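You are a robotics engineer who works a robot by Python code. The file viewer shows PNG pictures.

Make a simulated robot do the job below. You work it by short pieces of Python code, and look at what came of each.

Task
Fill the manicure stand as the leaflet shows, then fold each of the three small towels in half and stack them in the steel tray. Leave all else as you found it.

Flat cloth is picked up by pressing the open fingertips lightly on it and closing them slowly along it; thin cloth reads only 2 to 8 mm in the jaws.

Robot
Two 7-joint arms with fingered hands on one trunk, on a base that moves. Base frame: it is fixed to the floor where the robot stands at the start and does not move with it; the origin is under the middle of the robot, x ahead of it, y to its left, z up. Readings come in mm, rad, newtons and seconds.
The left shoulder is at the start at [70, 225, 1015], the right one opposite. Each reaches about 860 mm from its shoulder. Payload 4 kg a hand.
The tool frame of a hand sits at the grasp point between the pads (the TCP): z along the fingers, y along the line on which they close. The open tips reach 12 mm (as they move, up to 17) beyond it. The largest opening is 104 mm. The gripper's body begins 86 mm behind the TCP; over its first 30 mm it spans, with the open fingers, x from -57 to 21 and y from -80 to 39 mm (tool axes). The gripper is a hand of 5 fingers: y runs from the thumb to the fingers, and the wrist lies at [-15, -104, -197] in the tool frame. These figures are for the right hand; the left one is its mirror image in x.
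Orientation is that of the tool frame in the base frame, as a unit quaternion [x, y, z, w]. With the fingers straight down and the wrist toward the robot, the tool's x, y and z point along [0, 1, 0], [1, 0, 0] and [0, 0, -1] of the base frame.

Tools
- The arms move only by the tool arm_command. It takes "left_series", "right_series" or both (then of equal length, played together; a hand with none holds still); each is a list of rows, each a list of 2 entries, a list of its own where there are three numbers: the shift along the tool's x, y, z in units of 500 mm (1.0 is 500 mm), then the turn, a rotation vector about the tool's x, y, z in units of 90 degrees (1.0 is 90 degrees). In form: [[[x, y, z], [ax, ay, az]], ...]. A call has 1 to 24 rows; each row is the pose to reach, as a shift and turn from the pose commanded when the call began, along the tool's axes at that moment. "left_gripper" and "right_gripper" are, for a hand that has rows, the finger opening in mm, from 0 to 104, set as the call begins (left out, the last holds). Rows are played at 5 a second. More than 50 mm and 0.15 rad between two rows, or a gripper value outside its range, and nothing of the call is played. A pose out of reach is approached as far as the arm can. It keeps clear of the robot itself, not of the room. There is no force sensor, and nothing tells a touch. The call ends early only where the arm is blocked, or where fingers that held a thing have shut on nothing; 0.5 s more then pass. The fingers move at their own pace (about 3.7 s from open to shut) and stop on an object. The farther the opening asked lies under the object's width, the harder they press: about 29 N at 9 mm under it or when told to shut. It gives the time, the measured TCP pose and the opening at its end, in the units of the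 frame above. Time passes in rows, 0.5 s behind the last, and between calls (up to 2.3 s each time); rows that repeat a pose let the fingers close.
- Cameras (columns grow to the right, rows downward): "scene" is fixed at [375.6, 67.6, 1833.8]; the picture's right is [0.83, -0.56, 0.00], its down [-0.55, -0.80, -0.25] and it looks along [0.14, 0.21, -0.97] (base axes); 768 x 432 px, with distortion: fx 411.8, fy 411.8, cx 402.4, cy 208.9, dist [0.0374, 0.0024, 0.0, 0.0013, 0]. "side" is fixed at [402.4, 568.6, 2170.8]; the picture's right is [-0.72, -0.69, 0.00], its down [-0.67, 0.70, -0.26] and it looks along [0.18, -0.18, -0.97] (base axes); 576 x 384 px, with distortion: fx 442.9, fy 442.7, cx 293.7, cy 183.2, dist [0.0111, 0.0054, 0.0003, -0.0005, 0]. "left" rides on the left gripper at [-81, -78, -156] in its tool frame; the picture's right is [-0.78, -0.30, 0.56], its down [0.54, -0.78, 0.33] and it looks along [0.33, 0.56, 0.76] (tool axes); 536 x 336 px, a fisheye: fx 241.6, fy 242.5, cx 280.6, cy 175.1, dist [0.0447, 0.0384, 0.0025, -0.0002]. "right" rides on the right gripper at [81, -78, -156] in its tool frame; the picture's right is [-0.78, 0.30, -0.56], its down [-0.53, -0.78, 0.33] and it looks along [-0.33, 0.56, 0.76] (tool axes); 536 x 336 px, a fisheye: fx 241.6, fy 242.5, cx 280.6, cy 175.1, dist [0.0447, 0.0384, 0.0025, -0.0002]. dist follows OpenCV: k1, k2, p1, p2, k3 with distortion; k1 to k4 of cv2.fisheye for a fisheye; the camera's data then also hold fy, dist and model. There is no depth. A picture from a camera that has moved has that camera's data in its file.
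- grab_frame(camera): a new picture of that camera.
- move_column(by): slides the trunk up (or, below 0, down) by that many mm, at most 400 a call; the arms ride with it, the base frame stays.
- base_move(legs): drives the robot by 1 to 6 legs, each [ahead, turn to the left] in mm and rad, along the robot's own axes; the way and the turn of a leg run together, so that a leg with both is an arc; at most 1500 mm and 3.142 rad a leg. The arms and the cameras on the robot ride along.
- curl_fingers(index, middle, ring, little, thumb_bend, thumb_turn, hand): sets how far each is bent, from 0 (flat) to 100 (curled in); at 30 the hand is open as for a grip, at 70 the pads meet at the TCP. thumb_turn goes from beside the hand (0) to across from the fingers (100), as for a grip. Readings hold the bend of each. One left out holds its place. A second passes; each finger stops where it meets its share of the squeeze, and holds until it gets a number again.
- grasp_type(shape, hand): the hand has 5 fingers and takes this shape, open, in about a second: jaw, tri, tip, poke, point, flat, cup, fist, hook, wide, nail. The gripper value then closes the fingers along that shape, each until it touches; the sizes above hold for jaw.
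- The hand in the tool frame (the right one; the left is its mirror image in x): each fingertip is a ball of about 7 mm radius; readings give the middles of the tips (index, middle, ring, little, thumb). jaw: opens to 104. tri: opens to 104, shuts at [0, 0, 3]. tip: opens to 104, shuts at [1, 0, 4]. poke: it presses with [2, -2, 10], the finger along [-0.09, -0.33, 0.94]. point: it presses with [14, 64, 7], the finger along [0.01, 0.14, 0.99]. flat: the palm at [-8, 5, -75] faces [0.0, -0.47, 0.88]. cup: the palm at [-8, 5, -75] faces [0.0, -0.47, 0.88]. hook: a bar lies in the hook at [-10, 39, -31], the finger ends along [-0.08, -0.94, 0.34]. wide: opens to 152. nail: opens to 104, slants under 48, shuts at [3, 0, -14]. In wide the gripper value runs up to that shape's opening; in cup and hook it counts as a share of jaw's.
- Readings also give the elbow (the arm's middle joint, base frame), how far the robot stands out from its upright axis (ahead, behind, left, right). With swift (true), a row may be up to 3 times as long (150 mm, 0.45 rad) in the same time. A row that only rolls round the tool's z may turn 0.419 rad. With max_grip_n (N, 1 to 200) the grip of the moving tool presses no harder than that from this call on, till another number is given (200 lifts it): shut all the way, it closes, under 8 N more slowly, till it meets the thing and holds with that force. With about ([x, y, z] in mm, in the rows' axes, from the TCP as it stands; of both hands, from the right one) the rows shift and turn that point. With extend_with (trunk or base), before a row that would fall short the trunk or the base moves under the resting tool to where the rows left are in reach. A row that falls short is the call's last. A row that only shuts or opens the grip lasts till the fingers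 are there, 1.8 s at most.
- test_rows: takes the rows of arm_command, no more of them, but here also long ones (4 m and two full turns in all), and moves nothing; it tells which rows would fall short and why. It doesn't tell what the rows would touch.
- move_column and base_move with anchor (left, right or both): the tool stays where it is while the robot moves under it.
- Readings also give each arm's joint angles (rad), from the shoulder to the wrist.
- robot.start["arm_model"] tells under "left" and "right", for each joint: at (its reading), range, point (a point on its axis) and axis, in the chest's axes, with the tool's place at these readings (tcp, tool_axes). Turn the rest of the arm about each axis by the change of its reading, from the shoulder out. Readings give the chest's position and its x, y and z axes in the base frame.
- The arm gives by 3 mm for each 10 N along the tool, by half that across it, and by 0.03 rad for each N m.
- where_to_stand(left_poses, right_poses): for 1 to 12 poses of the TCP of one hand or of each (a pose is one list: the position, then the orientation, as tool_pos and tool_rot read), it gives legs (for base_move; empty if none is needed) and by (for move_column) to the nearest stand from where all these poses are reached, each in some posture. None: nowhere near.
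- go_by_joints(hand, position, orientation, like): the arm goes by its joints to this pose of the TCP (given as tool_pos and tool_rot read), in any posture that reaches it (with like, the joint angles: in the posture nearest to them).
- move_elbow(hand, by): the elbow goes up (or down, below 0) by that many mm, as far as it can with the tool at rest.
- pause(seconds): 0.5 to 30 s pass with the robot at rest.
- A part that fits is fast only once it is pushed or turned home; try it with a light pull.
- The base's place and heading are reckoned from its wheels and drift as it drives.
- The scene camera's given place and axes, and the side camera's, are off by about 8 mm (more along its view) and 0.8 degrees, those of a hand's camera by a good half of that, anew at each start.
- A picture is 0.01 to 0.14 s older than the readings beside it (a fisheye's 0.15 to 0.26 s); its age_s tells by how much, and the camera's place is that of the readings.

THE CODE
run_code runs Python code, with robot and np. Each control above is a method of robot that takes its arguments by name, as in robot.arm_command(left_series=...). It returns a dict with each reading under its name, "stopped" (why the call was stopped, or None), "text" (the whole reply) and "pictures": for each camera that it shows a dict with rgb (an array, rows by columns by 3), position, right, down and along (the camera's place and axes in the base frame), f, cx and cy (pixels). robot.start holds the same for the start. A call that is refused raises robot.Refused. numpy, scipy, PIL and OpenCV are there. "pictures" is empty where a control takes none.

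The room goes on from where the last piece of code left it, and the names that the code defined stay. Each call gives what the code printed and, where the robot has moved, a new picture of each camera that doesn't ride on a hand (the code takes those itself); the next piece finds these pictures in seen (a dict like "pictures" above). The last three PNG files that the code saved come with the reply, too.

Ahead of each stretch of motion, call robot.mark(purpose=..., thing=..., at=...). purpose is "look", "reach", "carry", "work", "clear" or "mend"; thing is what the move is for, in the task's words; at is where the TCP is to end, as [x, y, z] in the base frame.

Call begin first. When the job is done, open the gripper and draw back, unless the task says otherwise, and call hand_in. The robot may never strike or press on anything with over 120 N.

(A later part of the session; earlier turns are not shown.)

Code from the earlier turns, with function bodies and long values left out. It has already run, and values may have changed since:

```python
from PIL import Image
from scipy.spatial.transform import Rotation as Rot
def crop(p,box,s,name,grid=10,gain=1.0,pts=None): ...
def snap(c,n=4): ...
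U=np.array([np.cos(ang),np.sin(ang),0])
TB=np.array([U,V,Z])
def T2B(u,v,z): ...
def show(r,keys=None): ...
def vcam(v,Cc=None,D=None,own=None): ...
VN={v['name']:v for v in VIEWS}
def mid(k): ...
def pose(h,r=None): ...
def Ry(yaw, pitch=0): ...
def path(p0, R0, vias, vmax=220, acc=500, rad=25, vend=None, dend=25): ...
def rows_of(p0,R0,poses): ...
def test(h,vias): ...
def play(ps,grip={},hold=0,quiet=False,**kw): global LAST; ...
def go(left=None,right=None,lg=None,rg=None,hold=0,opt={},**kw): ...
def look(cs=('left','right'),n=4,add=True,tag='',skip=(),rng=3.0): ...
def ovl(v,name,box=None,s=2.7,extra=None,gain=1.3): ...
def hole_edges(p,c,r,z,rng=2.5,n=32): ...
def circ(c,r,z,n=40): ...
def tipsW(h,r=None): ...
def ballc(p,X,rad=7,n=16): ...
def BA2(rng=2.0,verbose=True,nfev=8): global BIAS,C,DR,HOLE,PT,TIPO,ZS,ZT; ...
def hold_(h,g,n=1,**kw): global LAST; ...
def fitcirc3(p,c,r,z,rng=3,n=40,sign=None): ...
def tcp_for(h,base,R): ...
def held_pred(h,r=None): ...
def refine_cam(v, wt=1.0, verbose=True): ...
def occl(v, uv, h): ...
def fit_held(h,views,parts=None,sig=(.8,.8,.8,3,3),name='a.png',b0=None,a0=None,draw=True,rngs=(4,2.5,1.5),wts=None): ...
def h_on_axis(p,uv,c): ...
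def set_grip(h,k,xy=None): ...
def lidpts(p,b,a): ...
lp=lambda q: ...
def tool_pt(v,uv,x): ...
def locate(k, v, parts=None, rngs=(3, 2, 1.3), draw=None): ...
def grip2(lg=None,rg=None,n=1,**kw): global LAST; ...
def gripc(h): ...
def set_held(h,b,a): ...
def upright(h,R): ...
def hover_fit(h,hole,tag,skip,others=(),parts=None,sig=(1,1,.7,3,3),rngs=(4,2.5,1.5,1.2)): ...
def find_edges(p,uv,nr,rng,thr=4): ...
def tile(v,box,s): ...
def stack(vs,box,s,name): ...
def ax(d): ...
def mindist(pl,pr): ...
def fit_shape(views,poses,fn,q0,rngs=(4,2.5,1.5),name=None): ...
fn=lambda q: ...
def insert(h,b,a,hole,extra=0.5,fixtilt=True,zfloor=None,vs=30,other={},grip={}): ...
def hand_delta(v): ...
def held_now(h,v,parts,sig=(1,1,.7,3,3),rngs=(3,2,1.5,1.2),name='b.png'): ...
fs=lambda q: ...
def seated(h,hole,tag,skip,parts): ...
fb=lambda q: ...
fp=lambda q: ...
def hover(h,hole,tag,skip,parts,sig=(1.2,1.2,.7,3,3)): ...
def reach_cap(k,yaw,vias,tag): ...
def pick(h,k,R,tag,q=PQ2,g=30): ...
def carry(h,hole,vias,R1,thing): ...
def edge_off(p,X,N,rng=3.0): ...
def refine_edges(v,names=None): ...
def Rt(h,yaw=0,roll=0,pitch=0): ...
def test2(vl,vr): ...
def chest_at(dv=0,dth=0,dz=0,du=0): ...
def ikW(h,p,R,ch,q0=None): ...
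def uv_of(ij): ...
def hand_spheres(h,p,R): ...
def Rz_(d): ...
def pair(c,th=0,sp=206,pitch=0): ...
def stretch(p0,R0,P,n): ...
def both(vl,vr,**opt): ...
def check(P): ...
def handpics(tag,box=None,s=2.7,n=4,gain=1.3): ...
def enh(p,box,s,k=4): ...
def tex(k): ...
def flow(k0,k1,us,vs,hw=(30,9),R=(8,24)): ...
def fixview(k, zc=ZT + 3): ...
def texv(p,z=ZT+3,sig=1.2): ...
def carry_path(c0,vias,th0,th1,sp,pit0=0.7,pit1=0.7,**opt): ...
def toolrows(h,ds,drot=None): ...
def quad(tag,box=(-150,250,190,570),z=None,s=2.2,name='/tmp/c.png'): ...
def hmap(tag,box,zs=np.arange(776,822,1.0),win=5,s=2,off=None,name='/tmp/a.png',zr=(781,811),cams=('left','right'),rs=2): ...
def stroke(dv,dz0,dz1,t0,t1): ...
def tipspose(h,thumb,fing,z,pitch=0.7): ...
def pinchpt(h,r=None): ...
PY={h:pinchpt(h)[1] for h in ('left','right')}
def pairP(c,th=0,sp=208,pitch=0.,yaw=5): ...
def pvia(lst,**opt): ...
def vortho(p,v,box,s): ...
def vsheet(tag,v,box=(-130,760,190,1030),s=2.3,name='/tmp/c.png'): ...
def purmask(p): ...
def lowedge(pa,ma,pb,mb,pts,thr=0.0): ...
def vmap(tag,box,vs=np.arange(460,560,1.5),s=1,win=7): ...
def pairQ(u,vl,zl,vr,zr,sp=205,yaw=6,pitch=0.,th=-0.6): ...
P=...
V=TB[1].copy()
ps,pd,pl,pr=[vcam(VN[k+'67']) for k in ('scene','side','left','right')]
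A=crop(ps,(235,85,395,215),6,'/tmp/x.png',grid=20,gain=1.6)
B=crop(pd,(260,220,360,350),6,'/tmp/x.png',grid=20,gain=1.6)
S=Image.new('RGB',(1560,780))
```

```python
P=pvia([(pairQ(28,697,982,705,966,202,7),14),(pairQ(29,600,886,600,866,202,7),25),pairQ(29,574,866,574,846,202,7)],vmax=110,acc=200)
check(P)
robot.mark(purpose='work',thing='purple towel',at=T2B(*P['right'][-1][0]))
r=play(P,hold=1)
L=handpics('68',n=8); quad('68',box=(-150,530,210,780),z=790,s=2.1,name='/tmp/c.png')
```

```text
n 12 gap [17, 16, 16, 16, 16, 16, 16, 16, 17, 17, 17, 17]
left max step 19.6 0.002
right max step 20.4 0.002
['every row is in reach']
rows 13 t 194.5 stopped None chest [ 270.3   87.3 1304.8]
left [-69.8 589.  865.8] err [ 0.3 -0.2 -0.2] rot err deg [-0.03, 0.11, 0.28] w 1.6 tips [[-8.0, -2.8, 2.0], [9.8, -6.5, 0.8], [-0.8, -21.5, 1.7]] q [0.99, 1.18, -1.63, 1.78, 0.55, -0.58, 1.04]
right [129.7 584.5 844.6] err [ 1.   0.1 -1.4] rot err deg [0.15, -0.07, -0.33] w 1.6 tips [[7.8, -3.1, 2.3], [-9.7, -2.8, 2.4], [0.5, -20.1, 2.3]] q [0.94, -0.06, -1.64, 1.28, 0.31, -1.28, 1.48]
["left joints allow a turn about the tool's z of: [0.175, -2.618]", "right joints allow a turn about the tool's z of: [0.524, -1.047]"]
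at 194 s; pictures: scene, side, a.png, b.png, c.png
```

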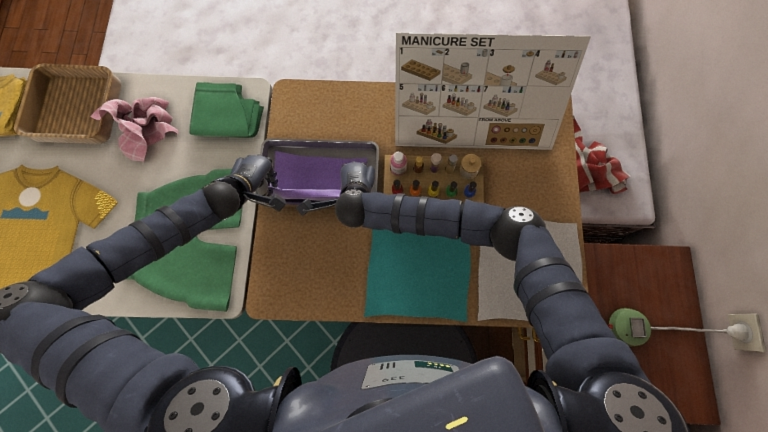

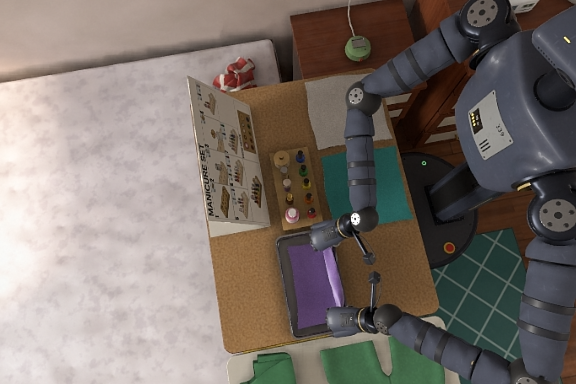

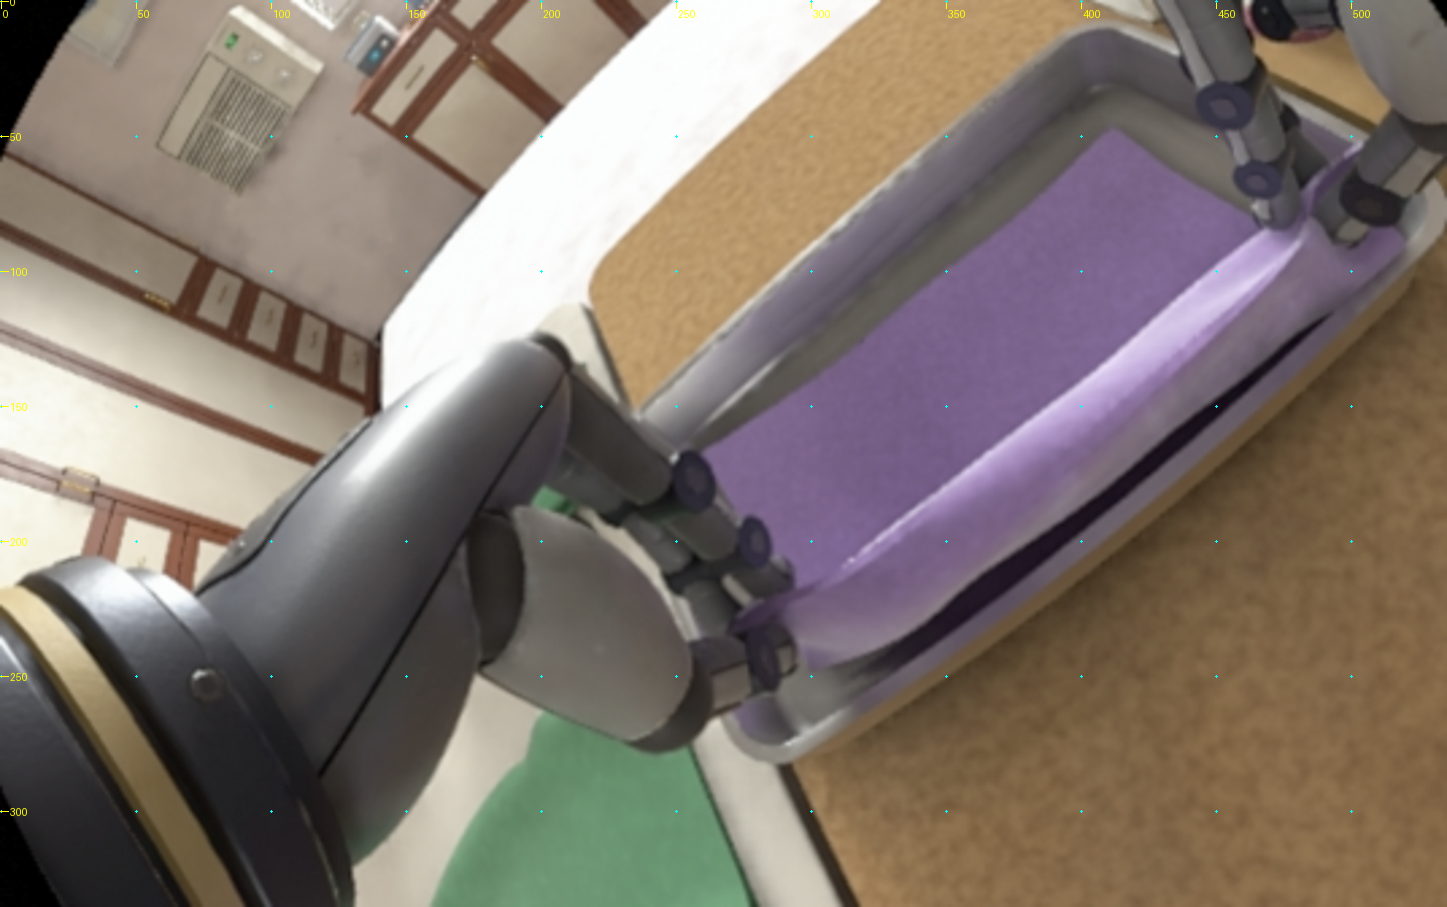

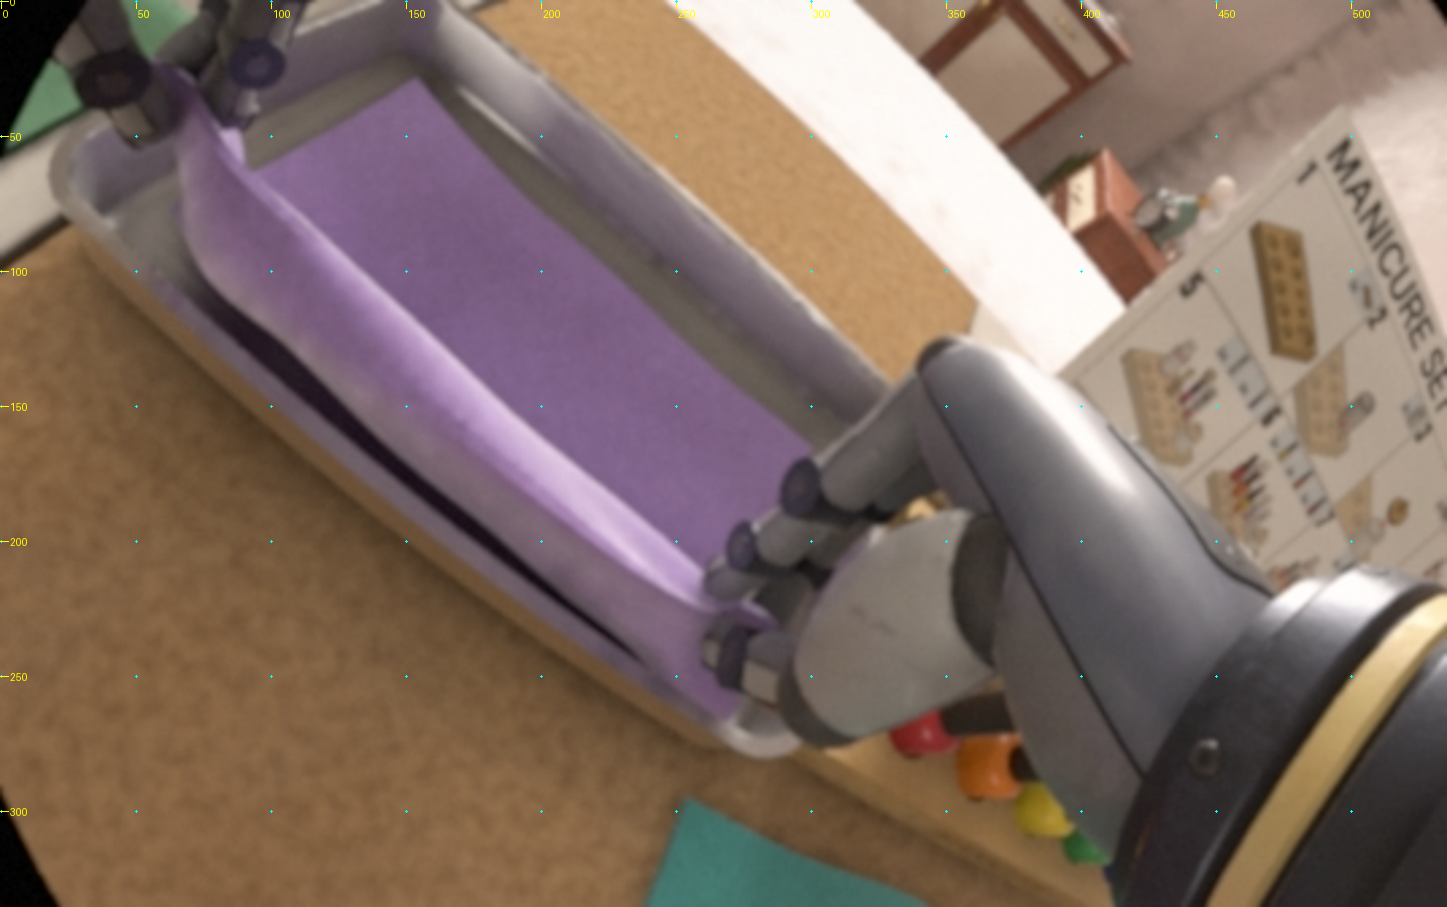

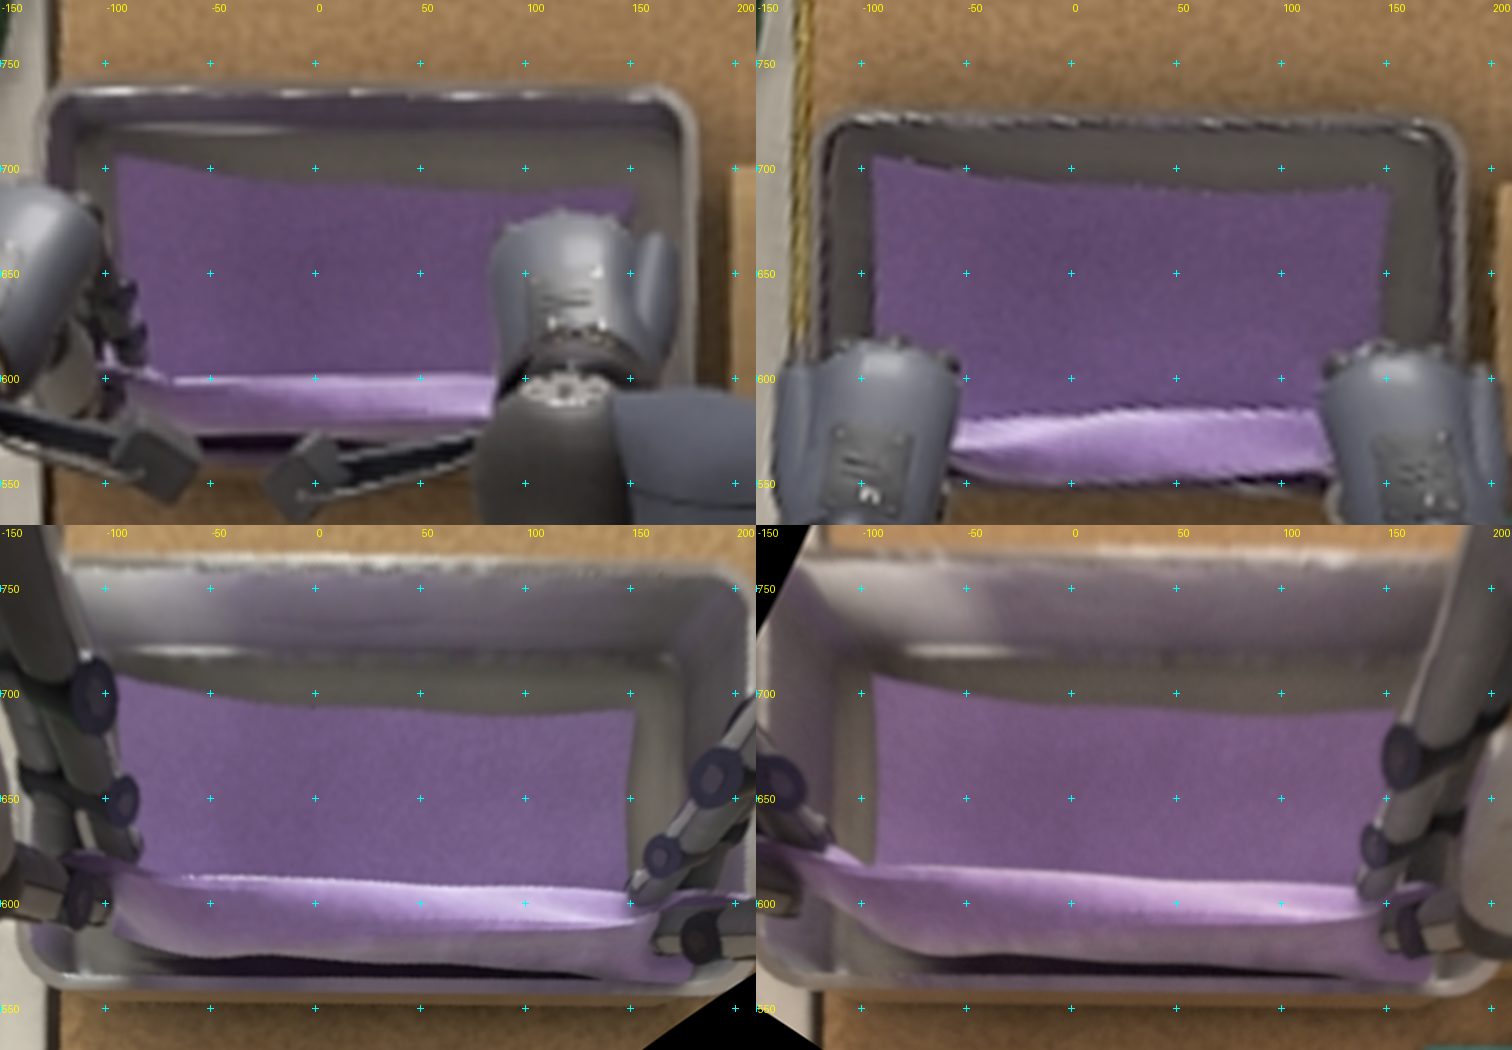

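```python
P=pvia([(pairQ(29,612,860,596,840,202,7),30),(pairQ(29,646,828,616,820,202,7),20),pairQ(29,649,798.5,619,798.5,202,7,pitch=.7)],vmax=90,acc=200,vend=30,dend=10)
check(P)
robot.mark(purpose='work',thing='purple towel',at=T2B(*P['right'][-1][0]))
r=play(P)
L=handpics('69',n=8); quad('69',box=(-150,530,210,780),z=793,s=2.1,name='/tmp/c.png')
```

```text
n 9 gap [17, 18, 19, 21, 22, 23, 23, 23, 23]
left max step 17.7 0.004
right max step 13.1 0.003
['every row is in reach']
rows 9 t 196.7 stopped None chest [ 271.7   85.1 1304.3]
left [-69.1 663.8 803.2] err [ 1.  -0.5  4.5] rot err deg [0.25, 0.01, 0.03] w 1.9 tips [[-8.0, -3.7, 1.5], [9.8, -6.5, 0.8], [-0.5, -19.1, 1.9]] q [0.99, 0.91, -1.68, 1.33, 0.67, -0.39, 0.92]
right [128.  628.2 802.6] err [-0.7 -1.2  4. ] rot err deg [-0.17, 0.21, 0.28] w 1.9 tips [[7.8, -3.1, 2.3], [-9.7, -2.8, 2.4], [0.5, -20.1, 2.3]] q [0.92, -0.15, -1.65, 0.96, 0.32, -1.04, 1.42]
["left joints allow a turn about the tool's z of: [0.175, -2.269]", "right joints allow a turn about the tool's z of: [0.349, -0.873]"]
at 197 s; pictures: scene, side, a.png, b.png, c.png
```

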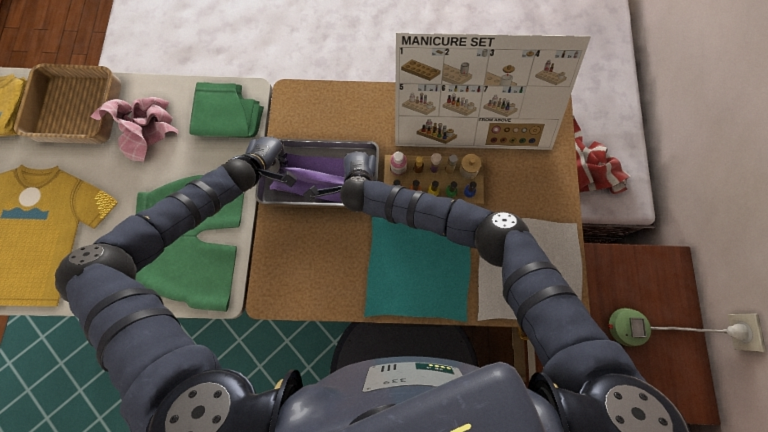

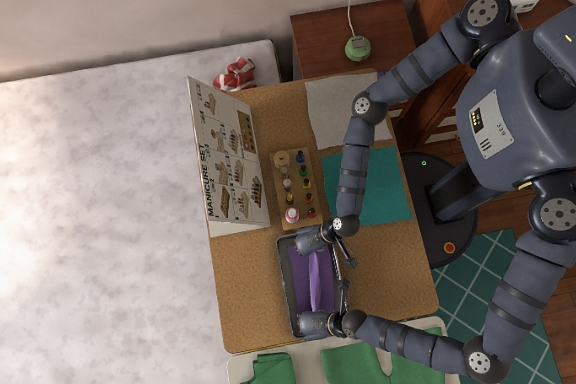

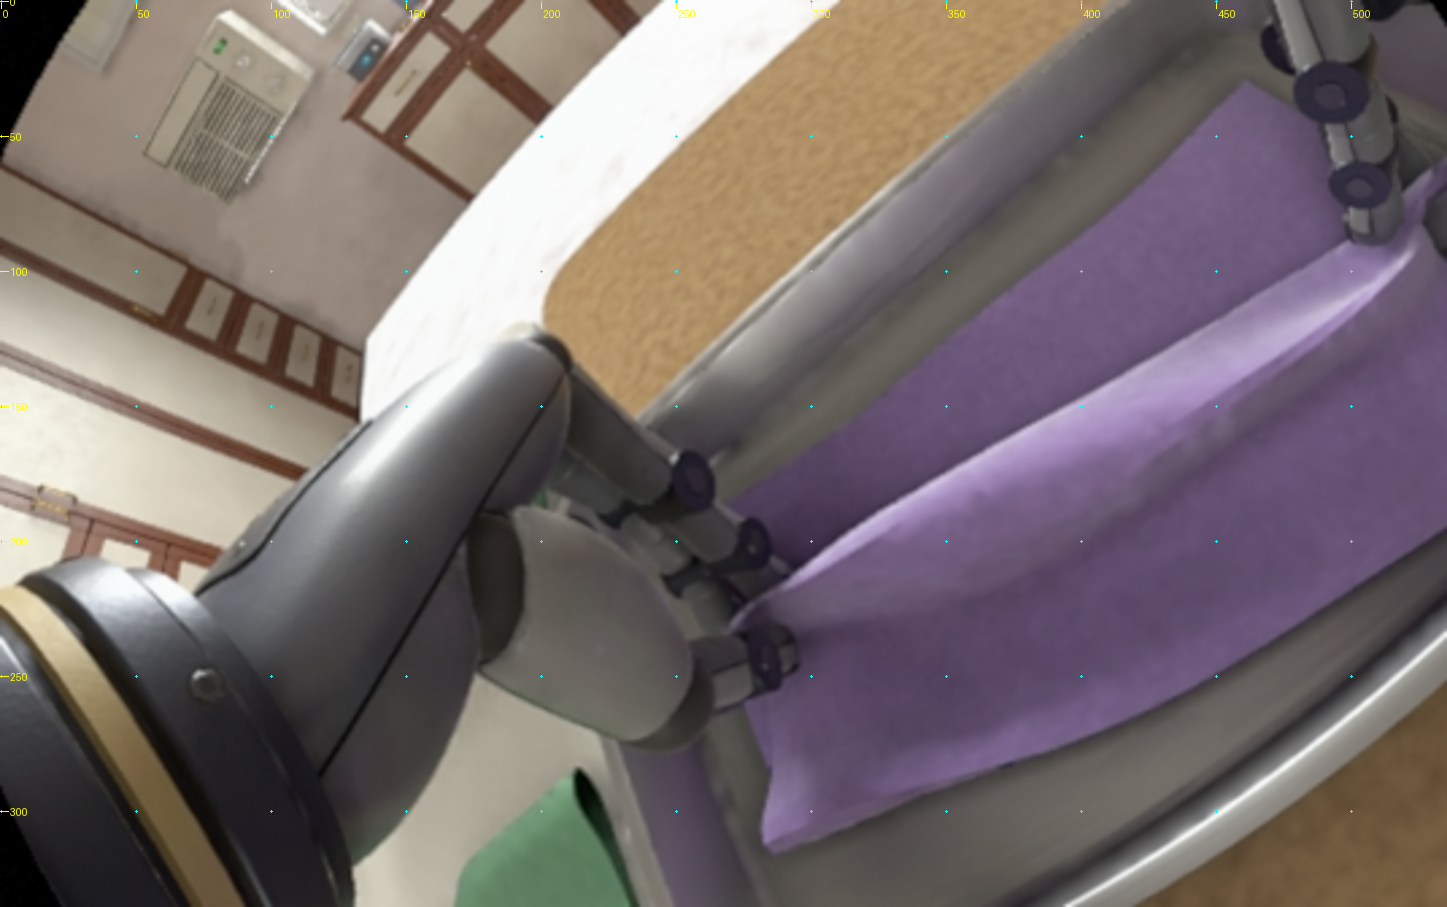

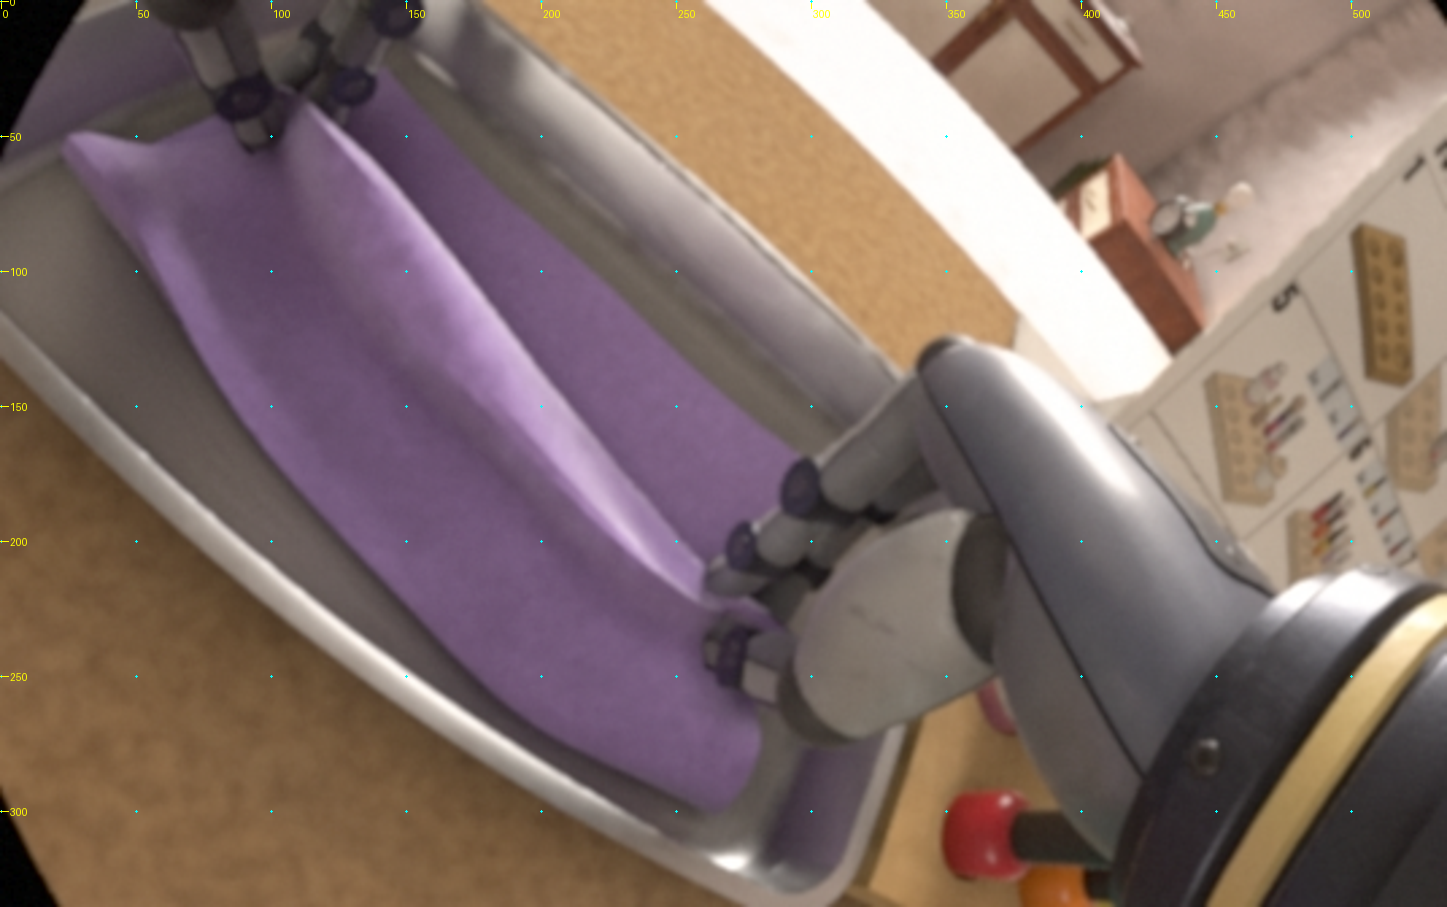

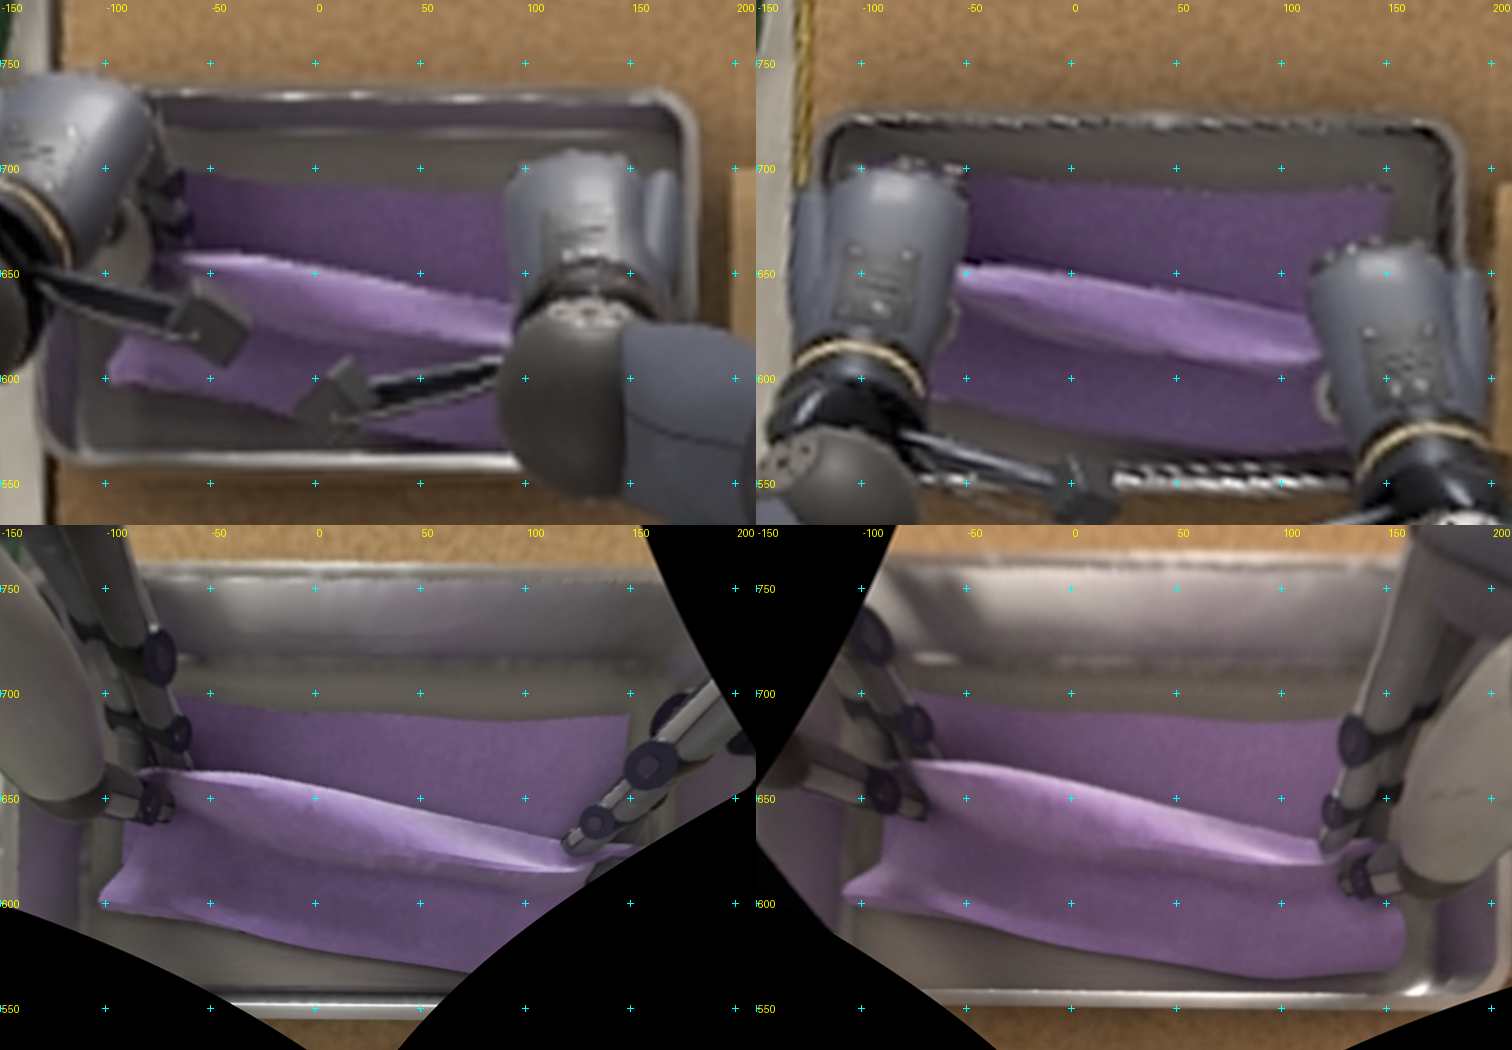

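```python
n=11; t=np.arange(1,n+1)/n
dl=[[-2*x,6*x,min(2.3,1.2*(i+1))] for i,x in enumerate(t)]; dr=[[5*x,22*x,min(2.0,1.0*(i+1))] for i,x in enumerate(t)]
robot.mark(purpose='work',thing='purple towel',at=T2B(133,650,802))
r=robot.arm_command(left_series=toolrows('left',dl),right_series=toolrows('right',dr),left_gripper=46,right_gripper=64); LAST=r; show(r)
print(r['left_fingertips'],r['right_fingertips'])
L=handpics('70',n=8); quad('70',box=(-150,530,210,780),z=795,s=2.1,name='/tmp/c.png')
```

```text
t 199.4 stopped None
left [-71.9 667.8 802.4] yaw -7.7 z-axis [-0.002, 0.018, -1.0] w 46.8 tri q [0.997, 0.899, -1.688, 1.311, 0.689, -0.382, 0.901]
right [133.4 650.1 801.8] yaw 6.5 z-axis [-0.0, 0.006, -1.0] w 65.7 tri q [0.934, -0.166, -1.628, 0.869, 0.351, -0.984, 1.36]
chest [ 271.1   85.7 1304.2] [0.0043, -0.0014, 1.0] [262.0, -85.1, 0.964] [-799.0, 141.0]
[[-9.4, 30.3, 4.0], [8.3, 29.2, 3.7], [24.4, -7.7, -55.9], [35.8, -8.0, -61.9], [0.1, -31.8, 3.2]] [[8.5, 38.9, 4.2], [-9.7, 38.8, 3.0], [-24.9, -7.5, -55.2], [-35.1, -8.3, -60.3], [0.2, -44.5, 2.6]]
at 199 s; pictures: scene, side, a.png, b.png, c.png
```

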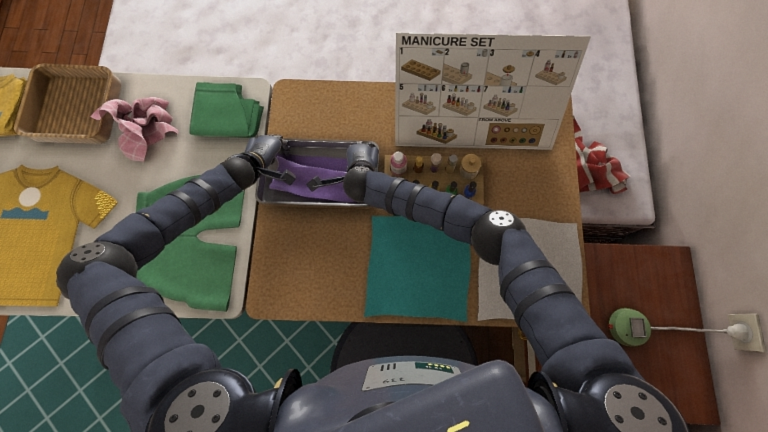

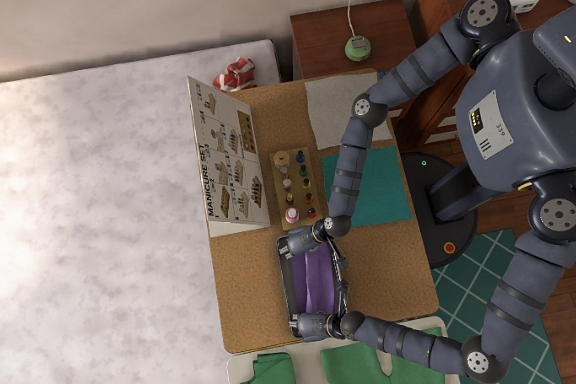

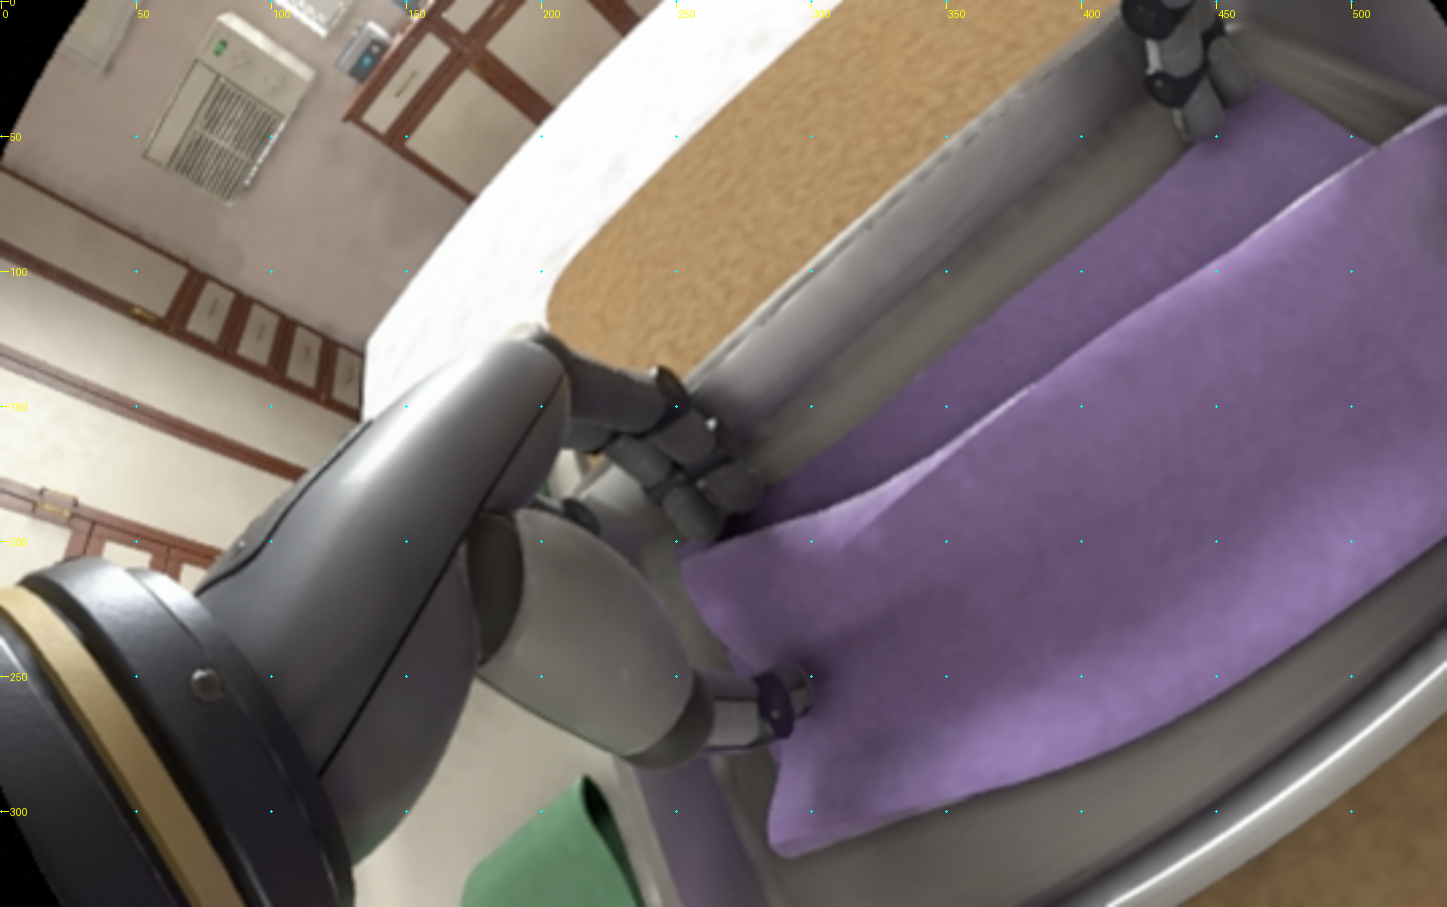

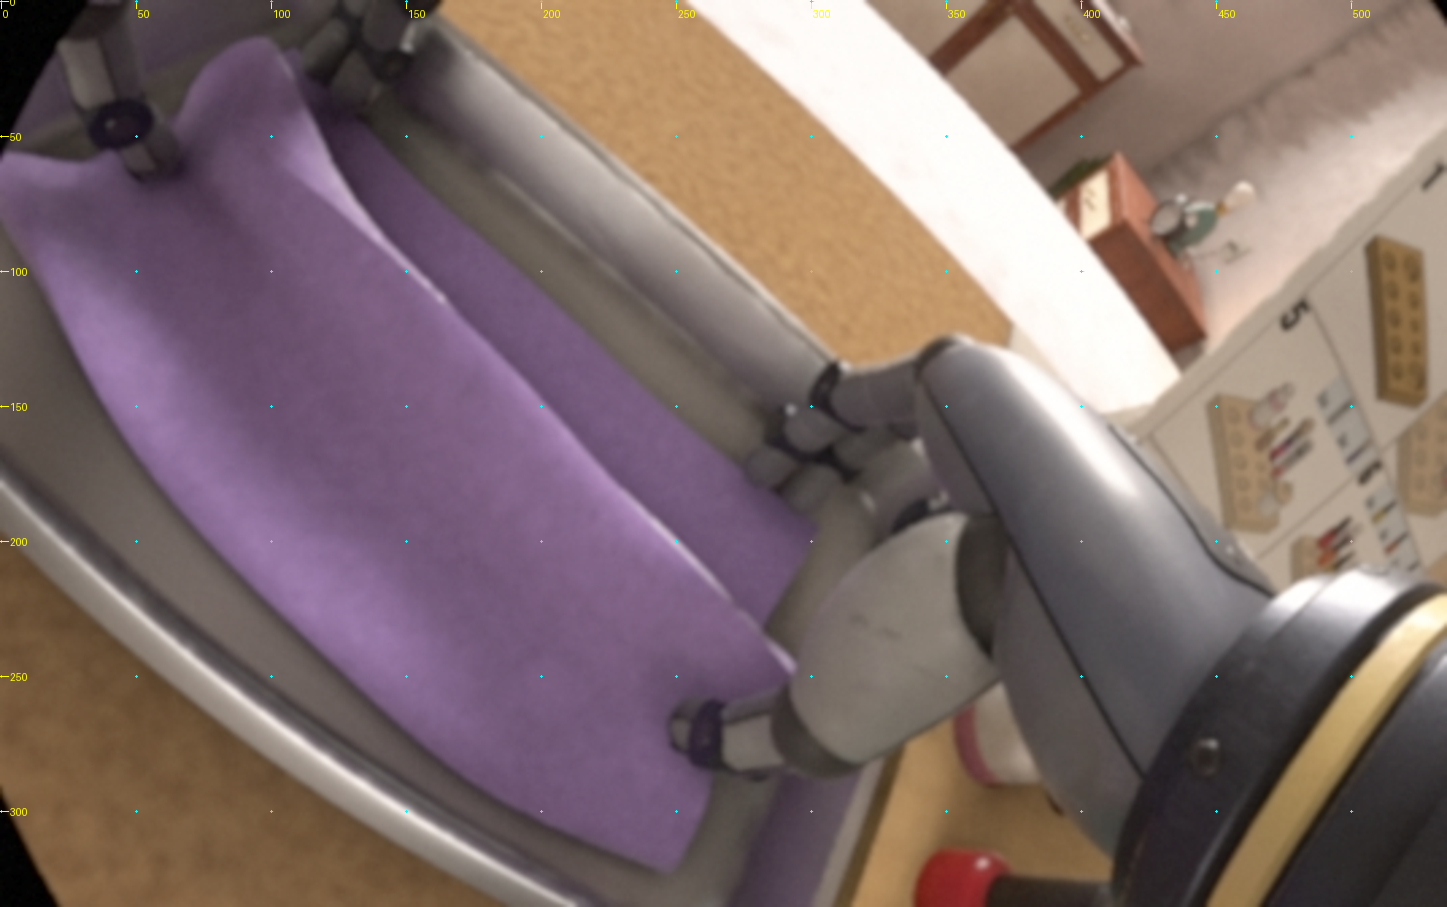

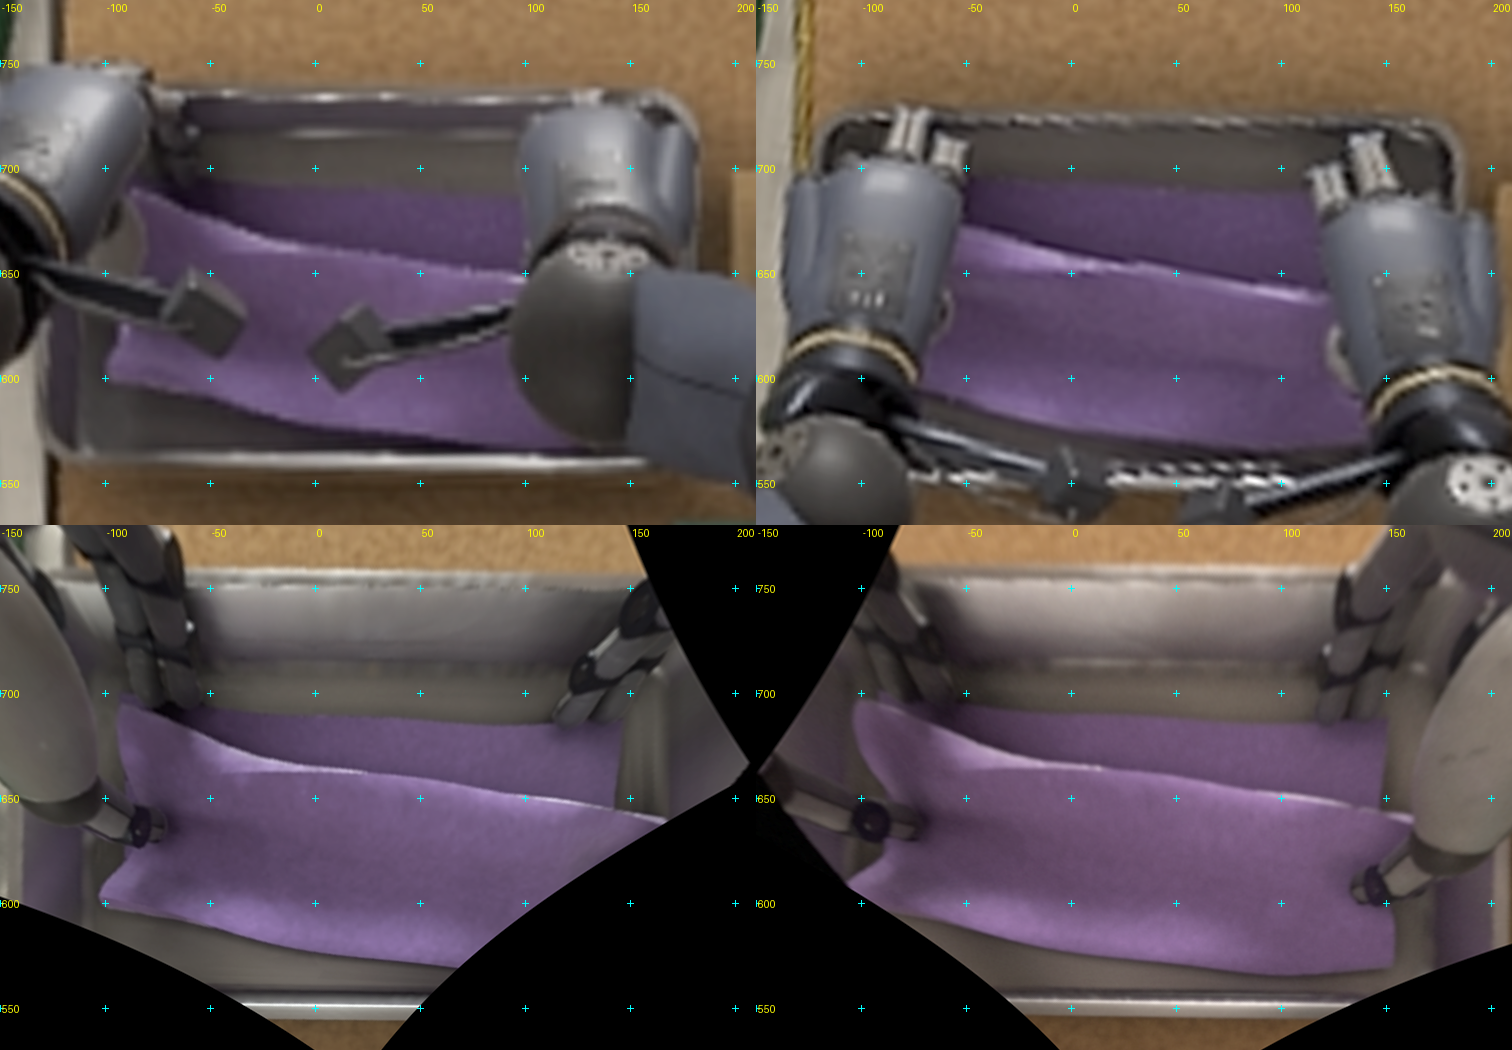

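```python
L=handpics('70',n=16)
bx=(-130,550,180,730)
f,H,c1=hmap('70',bx,zs=np.arange(774,825,1.),zr=(778,815),name='/tmp/c.png',win=4)
vs_=range(570,705,8)
print('v  ',' '.join(map(str,vs_)))
for u in (-90,-70,-50,-25,0,25,50,75,95,110,125,140):
    print(f'{u:3d}',' '.join(f'{f(u,v):.0f}' if np.isfinite(f(u,v)) else ' - ' for v in vs_))
pl,pr=VN['left70']['raw'],VN['right70']['raw']
ims=[crop(pl,(416,0,536,120),6,'/tmp/x.png',grid=0,gain=1.5),crop(pr,(210,160,330,290),5.5,'/tmp/x.png',grid=0,gain=1.5),crop(pr,(30,0,180,130),5,'/tmp/x.png',grid=0,gain=1.5),crop(pl,(230,150,380,290),5,'/tmp/x.png',grid=0,gain=1.5)]
S=Image.new('RGB',(1520,1440))
for i,im in enumerate(ims): S.paste(im,((i%2)*760,(i//2)*730))
S.save('/tmp/x.png')
crop(snap('side',10),(265,220,365,350),8,'/tmp/d.png',grid=0,gain=1.8)
```

```text
v   570 578 586 594 602 610 618 626 634 642 650 658 666 674 682 690 698
-90  -   -   -   -  790 802 798  -   -   -  791 806  -  815  -   -  789
-70  -   -  785 784 784 806 794 803  -   -   -  813 812 807 800 790 807
-50  -  808 805 801 800 798 793 792 793 793 810 810 806 797 791 786  - 
-25 777 774 801 798 812 794 793 794 795 824 818 808 800 790 778 774 802
  0 800 798 797 795 794 792 795 797 800 824 810 811 824 824 819 811 800
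 25 792 797 796 794 793 793 795 800 803 809 809 805 824 817 808 806 798
 50 791 796 796 794 793 794 796 801 806 808 807 801 823 813 788 788 784
 75 774 774 795 794 794 794 802 808 810 810 797 788 787 813 804 792 784
 95  -   -   -   -  794 795 802 809 812 816 807 778 774 786 801 794 786
110  -   -   -   -   -   -  803 809 815  -  800 791 786 786 787 790 789
125  -   -   -   -   -   -   -  805 808 801 795 786 786 786 784 798 816
140  -   -   -   -   -   -   -   -  800 812 811 786 785 785 784 798  -
at 199 s; pictures: c.png, x.png, d.png
```

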